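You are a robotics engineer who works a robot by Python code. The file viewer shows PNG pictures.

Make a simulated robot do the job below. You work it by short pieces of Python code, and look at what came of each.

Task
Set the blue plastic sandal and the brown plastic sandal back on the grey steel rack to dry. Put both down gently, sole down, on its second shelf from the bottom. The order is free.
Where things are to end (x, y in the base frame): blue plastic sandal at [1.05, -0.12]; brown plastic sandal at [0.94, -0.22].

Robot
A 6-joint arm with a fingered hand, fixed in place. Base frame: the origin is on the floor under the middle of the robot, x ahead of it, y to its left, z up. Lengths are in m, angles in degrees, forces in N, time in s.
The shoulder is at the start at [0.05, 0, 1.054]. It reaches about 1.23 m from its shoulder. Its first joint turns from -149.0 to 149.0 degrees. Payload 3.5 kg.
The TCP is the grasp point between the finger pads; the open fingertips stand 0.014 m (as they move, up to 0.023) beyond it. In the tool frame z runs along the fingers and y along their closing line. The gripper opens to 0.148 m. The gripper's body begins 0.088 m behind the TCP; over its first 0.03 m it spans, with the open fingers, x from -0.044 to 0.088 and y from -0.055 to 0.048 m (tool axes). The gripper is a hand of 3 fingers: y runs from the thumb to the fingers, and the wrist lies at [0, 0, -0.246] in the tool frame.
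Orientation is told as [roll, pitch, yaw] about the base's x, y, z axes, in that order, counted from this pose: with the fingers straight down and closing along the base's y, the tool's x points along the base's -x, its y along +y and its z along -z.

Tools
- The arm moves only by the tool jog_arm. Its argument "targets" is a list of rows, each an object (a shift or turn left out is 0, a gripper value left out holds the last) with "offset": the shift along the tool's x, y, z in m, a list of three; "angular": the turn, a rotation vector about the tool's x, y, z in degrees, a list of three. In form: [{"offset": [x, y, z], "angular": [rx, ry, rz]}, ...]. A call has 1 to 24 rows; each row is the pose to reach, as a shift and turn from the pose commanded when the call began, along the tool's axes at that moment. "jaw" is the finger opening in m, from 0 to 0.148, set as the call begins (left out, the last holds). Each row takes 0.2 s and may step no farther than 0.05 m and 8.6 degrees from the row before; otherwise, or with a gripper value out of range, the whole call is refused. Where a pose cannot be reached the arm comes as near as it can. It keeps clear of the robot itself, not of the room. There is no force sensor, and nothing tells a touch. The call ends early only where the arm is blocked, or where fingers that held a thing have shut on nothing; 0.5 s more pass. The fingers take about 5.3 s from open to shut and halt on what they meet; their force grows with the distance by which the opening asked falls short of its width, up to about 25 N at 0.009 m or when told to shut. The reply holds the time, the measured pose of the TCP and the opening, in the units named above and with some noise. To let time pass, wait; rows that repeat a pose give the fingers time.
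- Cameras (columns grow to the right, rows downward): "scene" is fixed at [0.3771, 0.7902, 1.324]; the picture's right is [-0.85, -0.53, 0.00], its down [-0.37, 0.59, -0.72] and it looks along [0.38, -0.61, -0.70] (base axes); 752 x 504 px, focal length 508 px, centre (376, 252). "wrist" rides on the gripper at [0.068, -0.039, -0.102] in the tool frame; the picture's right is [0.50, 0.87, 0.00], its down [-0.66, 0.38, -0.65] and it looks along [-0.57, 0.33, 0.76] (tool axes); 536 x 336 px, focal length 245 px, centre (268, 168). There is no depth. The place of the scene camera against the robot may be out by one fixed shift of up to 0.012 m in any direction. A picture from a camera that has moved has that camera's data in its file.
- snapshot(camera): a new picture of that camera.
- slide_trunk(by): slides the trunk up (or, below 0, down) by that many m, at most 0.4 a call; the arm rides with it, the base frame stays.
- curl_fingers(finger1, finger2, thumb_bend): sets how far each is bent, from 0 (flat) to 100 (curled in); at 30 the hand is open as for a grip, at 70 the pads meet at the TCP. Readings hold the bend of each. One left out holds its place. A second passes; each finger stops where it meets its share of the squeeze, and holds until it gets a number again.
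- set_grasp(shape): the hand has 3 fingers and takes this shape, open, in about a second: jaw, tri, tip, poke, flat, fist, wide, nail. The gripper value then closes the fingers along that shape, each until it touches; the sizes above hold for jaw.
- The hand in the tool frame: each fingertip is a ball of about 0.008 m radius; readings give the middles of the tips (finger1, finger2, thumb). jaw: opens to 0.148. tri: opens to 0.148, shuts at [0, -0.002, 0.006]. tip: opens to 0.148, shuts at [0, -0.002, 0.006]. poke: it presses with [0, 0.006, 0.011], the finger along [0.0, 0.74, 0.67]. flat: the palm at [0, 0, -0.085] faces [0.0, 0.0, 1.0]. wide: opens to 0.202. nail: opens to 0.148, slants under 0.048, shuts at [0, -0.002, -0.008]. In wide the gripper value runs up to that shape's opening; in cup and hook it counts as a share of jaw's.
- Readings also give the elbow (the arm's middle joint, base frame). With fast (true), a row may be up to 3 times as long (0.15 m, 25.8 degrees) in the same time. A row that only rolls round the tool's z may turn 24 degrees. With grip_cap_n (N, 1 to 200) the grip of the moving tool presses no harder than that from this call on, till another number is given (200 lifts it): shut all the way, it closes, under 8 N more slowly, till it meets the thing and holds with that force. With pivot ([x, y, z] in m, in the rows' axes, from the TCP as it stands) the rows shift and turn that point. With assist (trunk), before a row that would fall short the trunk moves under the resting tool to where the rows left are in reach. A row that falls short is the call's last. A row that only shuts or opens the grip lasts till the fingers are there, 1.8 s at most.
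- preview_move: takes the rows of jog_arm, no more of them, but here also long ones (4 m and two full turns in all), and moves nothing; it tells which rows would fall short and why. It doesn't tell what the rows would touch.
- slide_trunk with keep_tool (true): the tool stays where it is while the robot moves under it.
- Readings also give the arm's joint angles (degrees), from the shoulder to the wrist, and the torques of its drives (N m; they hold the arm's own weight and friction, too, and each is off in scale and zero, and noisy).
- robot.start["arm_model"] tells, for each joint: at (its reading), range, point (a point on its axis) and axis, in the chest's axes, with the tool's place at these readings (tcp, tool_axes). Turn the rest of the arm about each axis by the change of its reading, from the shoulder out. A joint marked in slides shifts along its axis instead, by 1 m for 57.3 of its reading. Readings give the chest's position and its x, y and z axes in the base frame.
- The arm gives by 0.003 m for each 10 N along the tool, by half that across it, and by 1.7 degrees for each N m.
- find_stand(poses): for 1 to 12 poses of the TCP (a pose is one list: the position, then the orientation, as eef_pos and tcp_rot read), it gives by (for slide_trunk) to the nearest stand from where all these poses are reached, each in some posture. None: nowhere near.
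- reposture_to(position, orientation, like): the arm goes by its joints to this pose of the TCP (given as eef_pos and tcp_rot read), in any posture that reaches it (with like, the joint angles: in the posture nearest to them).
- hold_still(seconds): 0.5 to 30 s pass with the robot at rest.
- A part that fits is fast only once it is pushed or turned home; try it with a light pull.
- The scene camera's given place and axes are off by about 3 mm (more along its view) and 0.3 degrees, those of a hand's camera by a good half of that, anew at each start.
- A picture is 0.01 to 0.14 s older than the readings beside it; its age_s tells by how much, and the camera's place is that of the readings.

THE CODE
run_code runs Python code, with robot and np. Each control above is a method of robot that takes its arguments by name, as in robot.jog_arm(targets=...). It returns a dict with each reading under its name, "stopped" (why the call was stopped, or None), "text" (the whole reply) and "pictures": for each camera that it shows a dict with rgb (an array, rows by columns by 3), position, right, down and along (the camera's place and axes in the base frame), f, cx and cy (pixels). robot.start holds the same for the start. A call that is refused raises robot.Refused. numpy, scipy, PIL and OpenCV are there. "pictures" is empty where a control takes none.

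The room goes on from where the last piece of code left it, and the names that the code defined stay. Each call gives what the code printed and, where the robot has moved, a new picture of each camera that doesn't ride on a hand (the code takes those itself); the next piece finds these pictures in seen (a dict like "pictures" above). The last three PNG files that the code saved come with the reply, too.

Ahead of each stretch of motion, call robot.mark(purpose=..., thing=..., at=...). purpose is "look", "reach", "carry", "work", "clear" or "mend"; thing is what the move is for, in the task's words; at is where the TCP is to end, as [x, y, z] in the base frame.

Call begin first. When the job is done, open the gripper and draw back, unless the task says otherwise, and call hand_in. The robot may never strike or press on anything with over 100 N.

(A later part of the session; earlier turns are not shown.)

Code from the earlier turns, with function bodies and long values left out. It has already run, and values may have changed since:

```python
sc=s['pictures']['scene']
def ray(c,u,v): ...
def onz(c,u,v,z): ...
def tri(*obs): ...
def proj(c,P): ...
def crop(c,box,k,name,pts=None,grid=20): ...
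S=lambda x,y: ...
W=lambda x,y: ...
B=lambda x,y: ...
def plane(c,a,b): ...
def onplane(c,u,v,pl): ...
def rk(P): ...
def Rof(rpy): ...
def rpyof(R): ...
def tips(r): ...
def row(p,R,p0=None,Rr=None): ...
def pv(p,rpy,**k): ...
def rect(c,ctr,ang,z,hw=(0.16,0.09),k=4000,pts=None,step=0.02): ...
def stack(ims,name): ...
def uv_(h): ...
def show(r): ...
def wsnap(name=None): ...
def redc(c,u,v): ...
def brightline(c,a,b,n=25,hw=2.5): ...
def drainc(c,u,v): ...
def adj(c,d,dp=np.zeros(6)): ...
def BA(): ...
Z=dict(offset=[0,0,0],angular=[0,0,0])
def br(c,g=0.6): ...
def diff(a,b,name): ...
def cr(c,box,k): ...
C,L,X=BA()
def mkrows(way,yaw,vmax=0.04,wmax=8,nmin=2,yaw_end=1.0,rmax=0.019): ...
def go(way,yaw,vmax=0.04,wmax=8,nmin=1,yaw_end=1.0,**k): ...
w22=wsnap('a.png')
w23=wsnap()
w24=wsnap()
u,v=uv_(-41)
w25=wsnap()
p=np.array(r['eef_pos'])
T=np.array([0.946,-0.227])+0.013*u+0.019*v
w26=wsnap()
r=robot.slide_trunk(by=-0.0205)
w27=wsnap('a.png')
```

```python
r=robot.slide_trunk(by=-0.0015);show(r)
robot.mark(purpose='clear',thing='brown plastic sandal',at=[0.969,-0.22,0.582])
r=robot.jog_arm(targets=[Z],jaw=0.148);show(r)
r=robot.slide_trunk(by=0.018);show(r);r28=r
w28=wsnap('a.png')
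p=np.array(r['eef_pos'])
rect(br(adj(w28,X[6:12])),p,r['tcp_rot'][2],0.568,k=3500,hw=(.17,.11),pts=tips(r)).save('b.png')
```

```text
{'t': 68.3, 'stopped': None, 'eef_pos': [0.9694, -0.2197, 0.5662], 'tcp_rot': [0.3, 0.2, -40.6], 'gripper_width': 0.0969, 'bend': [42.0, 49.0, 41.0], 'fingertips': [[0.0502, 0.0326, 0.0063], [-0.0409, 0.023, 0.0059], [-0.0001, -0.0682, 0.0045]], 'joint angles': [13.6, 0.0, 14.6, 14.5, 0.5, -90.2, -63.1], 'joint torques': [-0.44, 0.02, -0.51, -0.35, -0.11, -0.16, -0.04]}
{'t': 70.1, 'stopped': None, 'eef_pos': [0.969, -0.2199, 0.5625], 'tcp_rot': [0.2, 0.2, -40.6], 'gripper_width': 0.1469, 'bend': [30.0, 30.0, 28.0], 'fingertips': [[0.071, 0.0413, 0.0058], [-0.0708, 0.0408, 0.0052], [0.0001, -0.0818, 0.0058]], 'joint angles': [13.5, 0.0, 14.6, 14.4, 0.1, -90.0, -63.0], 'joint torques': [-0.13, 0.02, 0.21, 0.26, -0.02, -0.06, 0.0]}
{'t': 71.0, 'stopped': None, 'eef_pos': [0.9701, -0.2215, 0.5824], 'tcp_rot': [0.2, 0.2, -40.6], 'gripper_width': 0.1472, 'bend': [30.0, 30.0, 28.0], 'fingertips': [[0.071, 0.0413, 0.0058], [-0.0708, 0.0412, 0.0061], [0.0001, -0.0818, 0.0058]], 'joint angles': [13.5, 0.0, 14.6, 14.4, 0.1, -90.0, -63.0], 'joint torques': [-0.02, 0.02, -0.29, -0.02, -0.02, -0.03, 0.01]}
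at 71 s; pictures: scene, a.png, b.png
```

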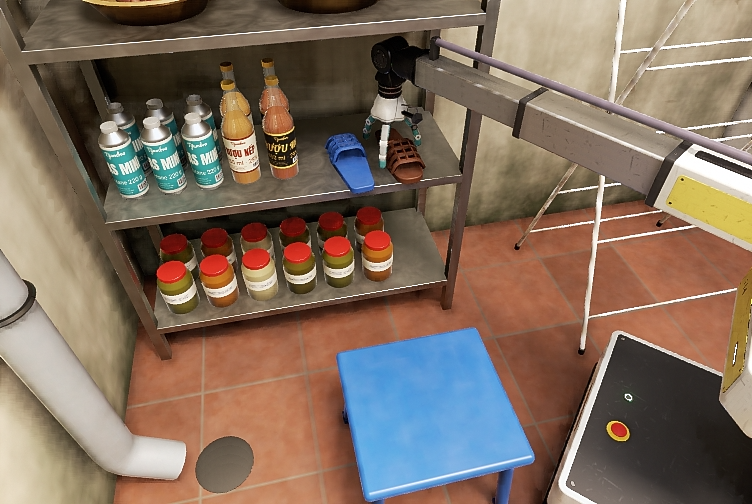

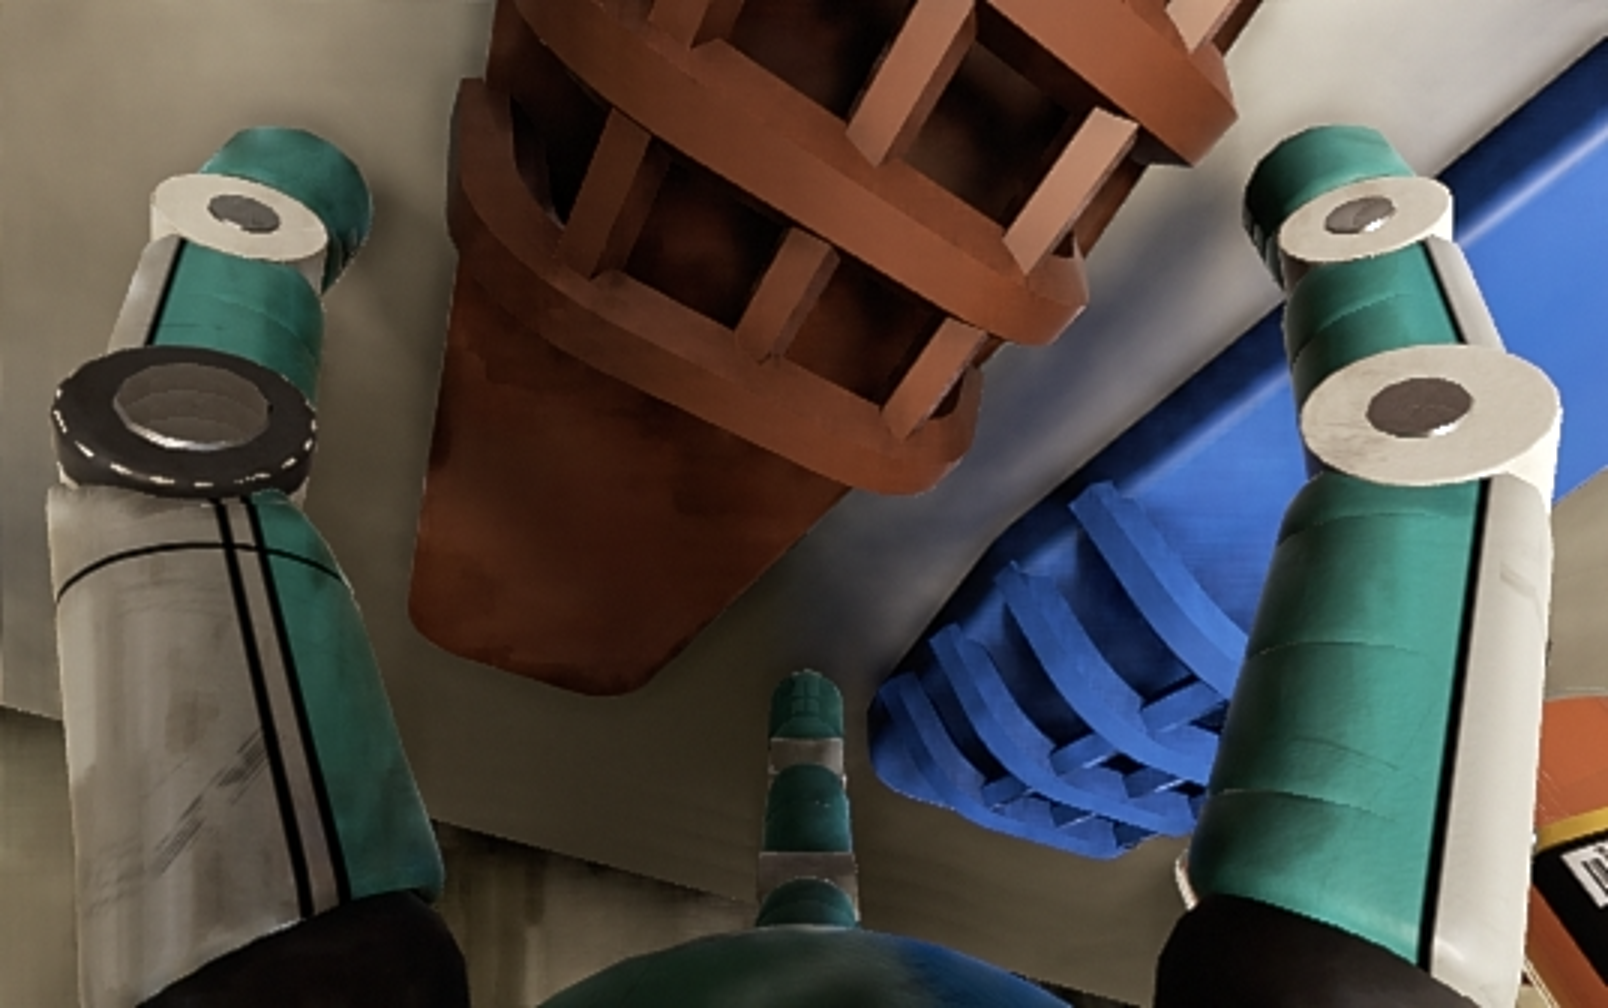

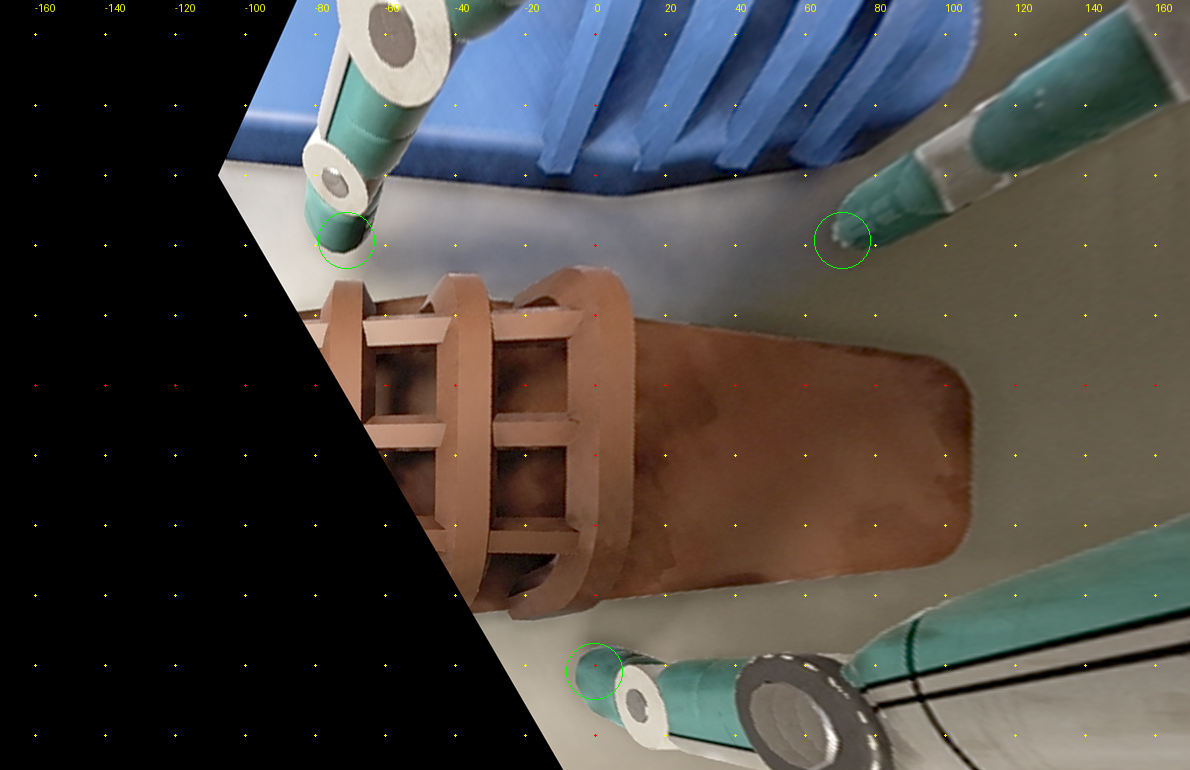

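```python
cur=dict(p=np.array([0.9695,-0.2203]),yaw=-40.6)
u,v=uv_(-40.6);out=cur['p']-0.32*u
robot.mark(purpose='clear',thing='brown plastic sandal',at=[float(out[0]),float(out[1]),0.582])
r=go([out],-40.6)
w29=wsnap('a.png')
scf=robot.snapshot(camera='scene')['pictures']['scene']
rect(br(adj(scf,X[:6]),.8),(0.995,-0.17),44.9,0.568,hw=(0.25,0.2),k=2400,step=0.05,pts=[[1.05,-.12],[.94,-.22]]).save('b.png')
diff(sc,scf,'c.png')
```

```text
{'t': 75.0, 'stopped': None, 'eef_pos': [0.7267, -0.0135, 0.5806], 'tcp_rot': [0.2, 0.2, -40.6], 'gripper_width': 0.1472, 'bend': [30.0, 30.0, 28.0], 'fingertips': [[0.071, 0.0413, 0.0058], [-0.0708, 0.0412, 0.0061], [0.0001, -0.0818, 0.0058]], 'joint angles': [1.2, 0.0, 6.9, 6.7, 0.1, -90.0, -50.7], 'joint torques': [0.49, 0.02, 0.22, 0.31, 0.05, -0.11, -0.03]}
at 75 s; pictures: scene, a.png, b.png, c.png
```

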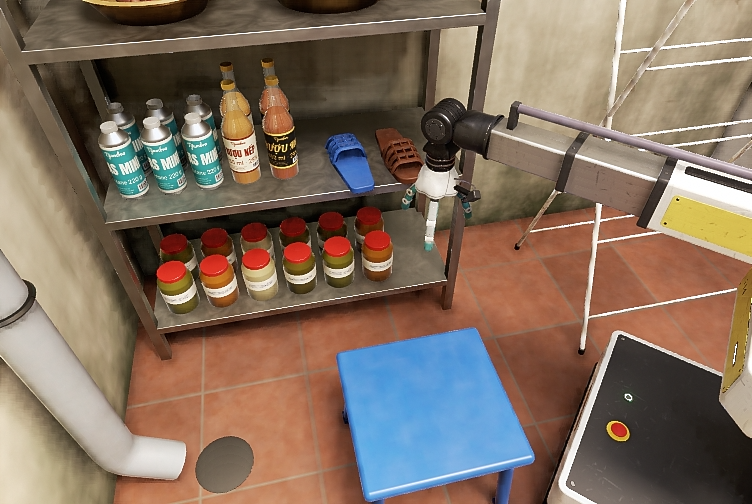

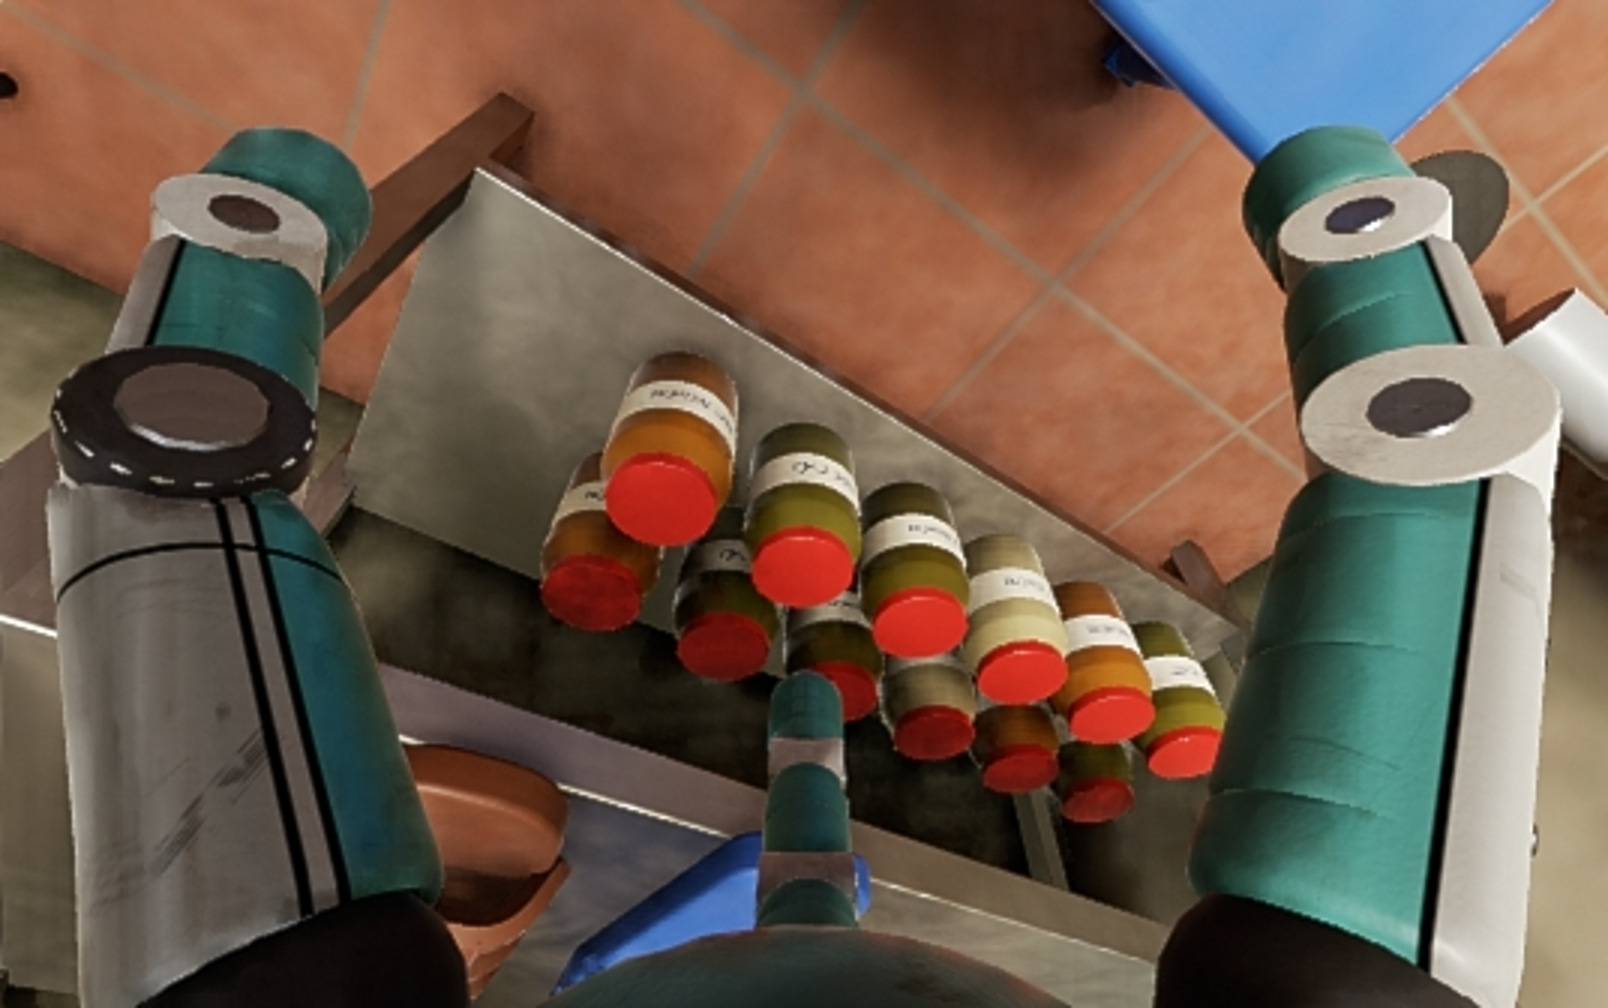

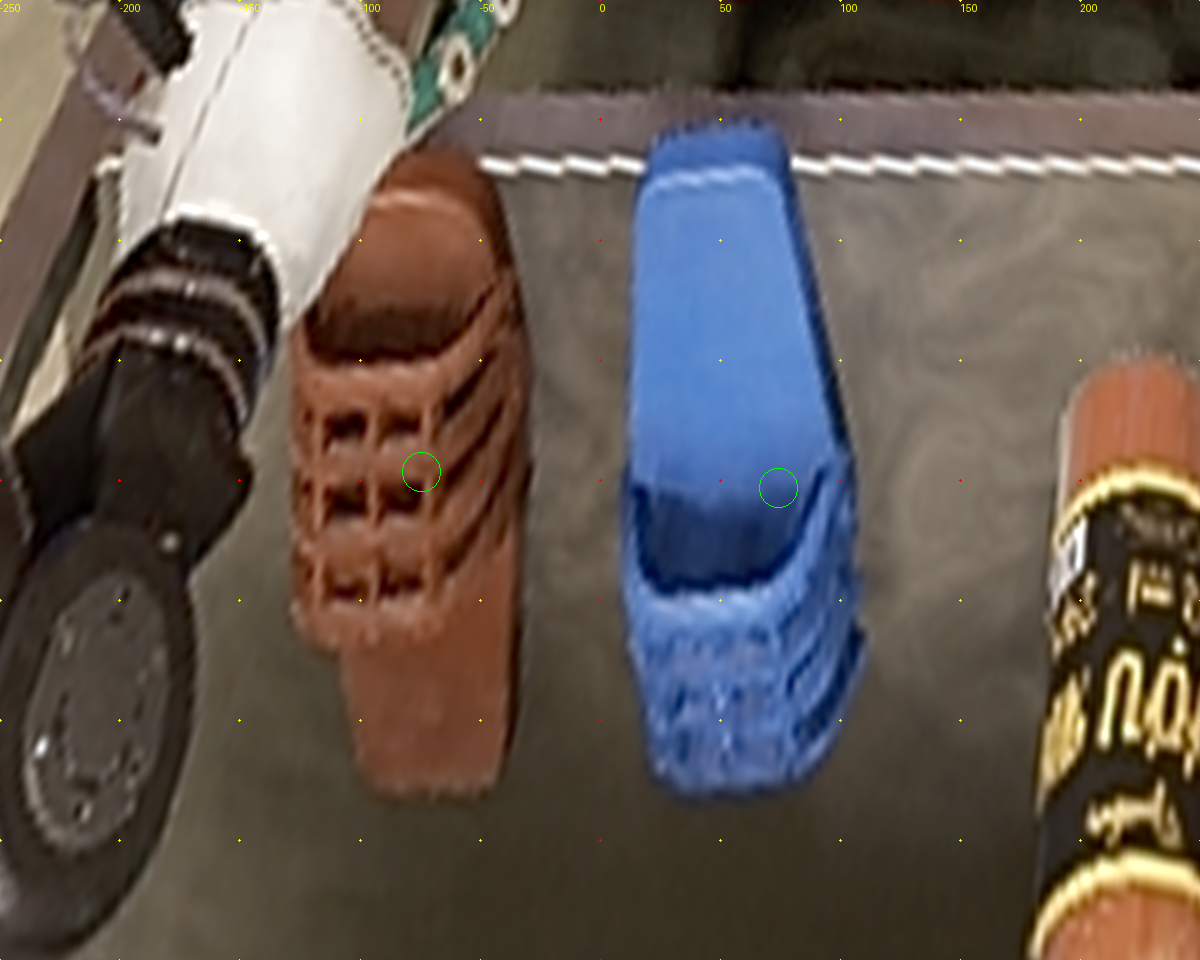

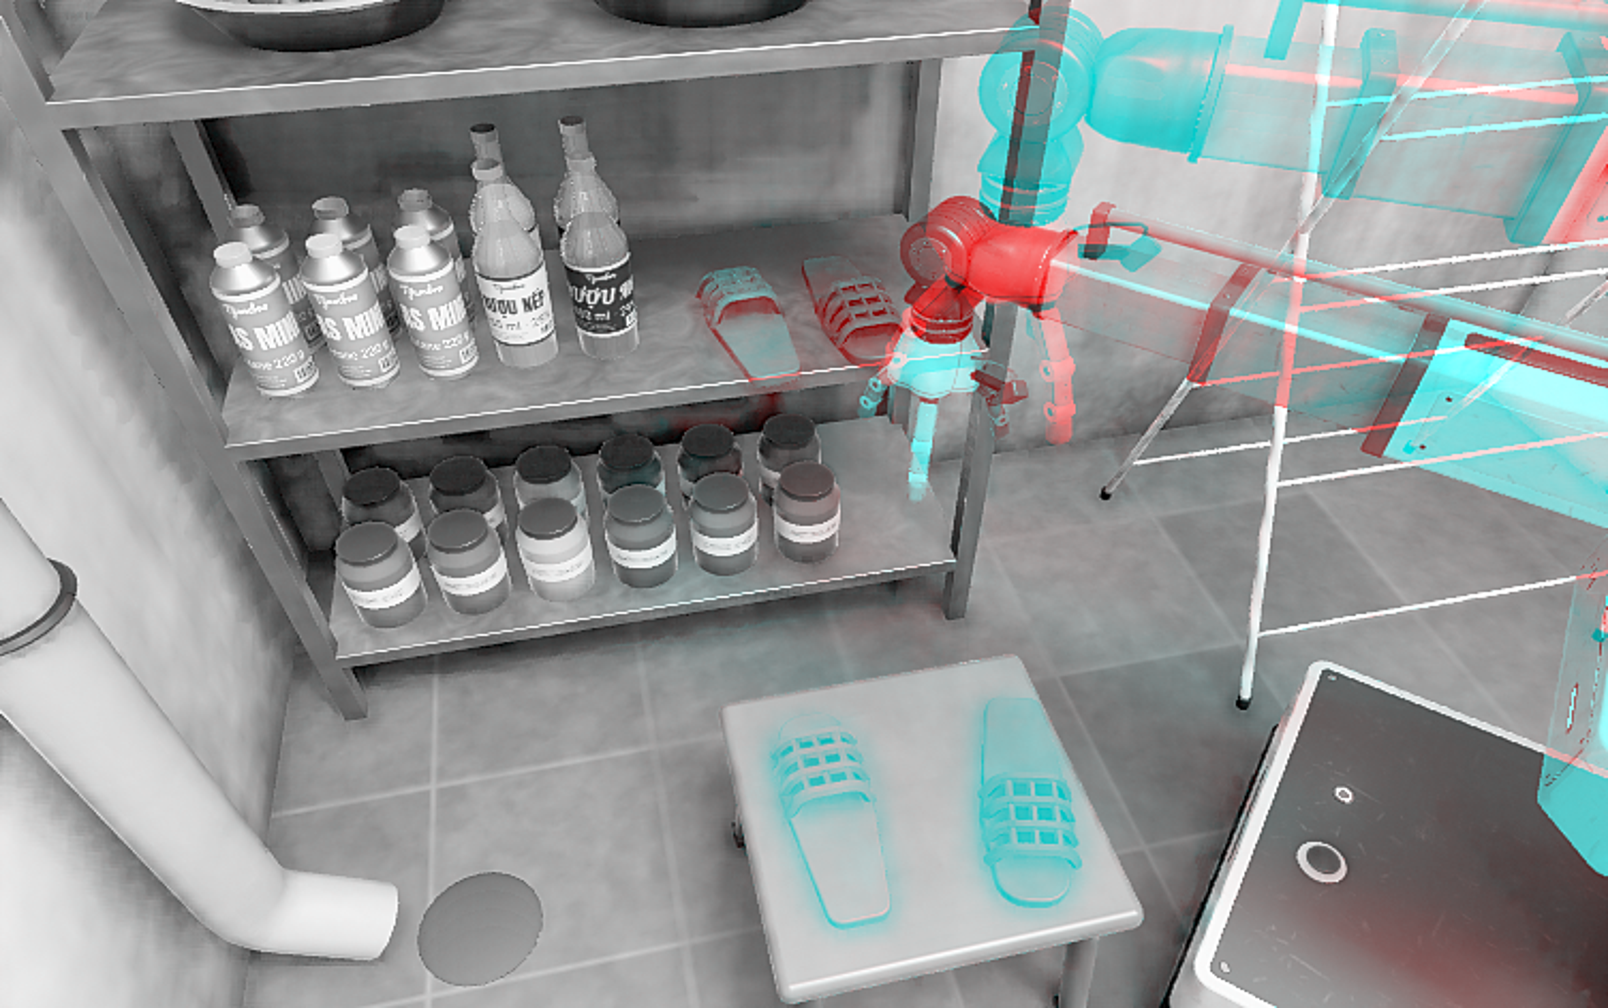

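Request:
hand_in()

```text
Handed in.
```

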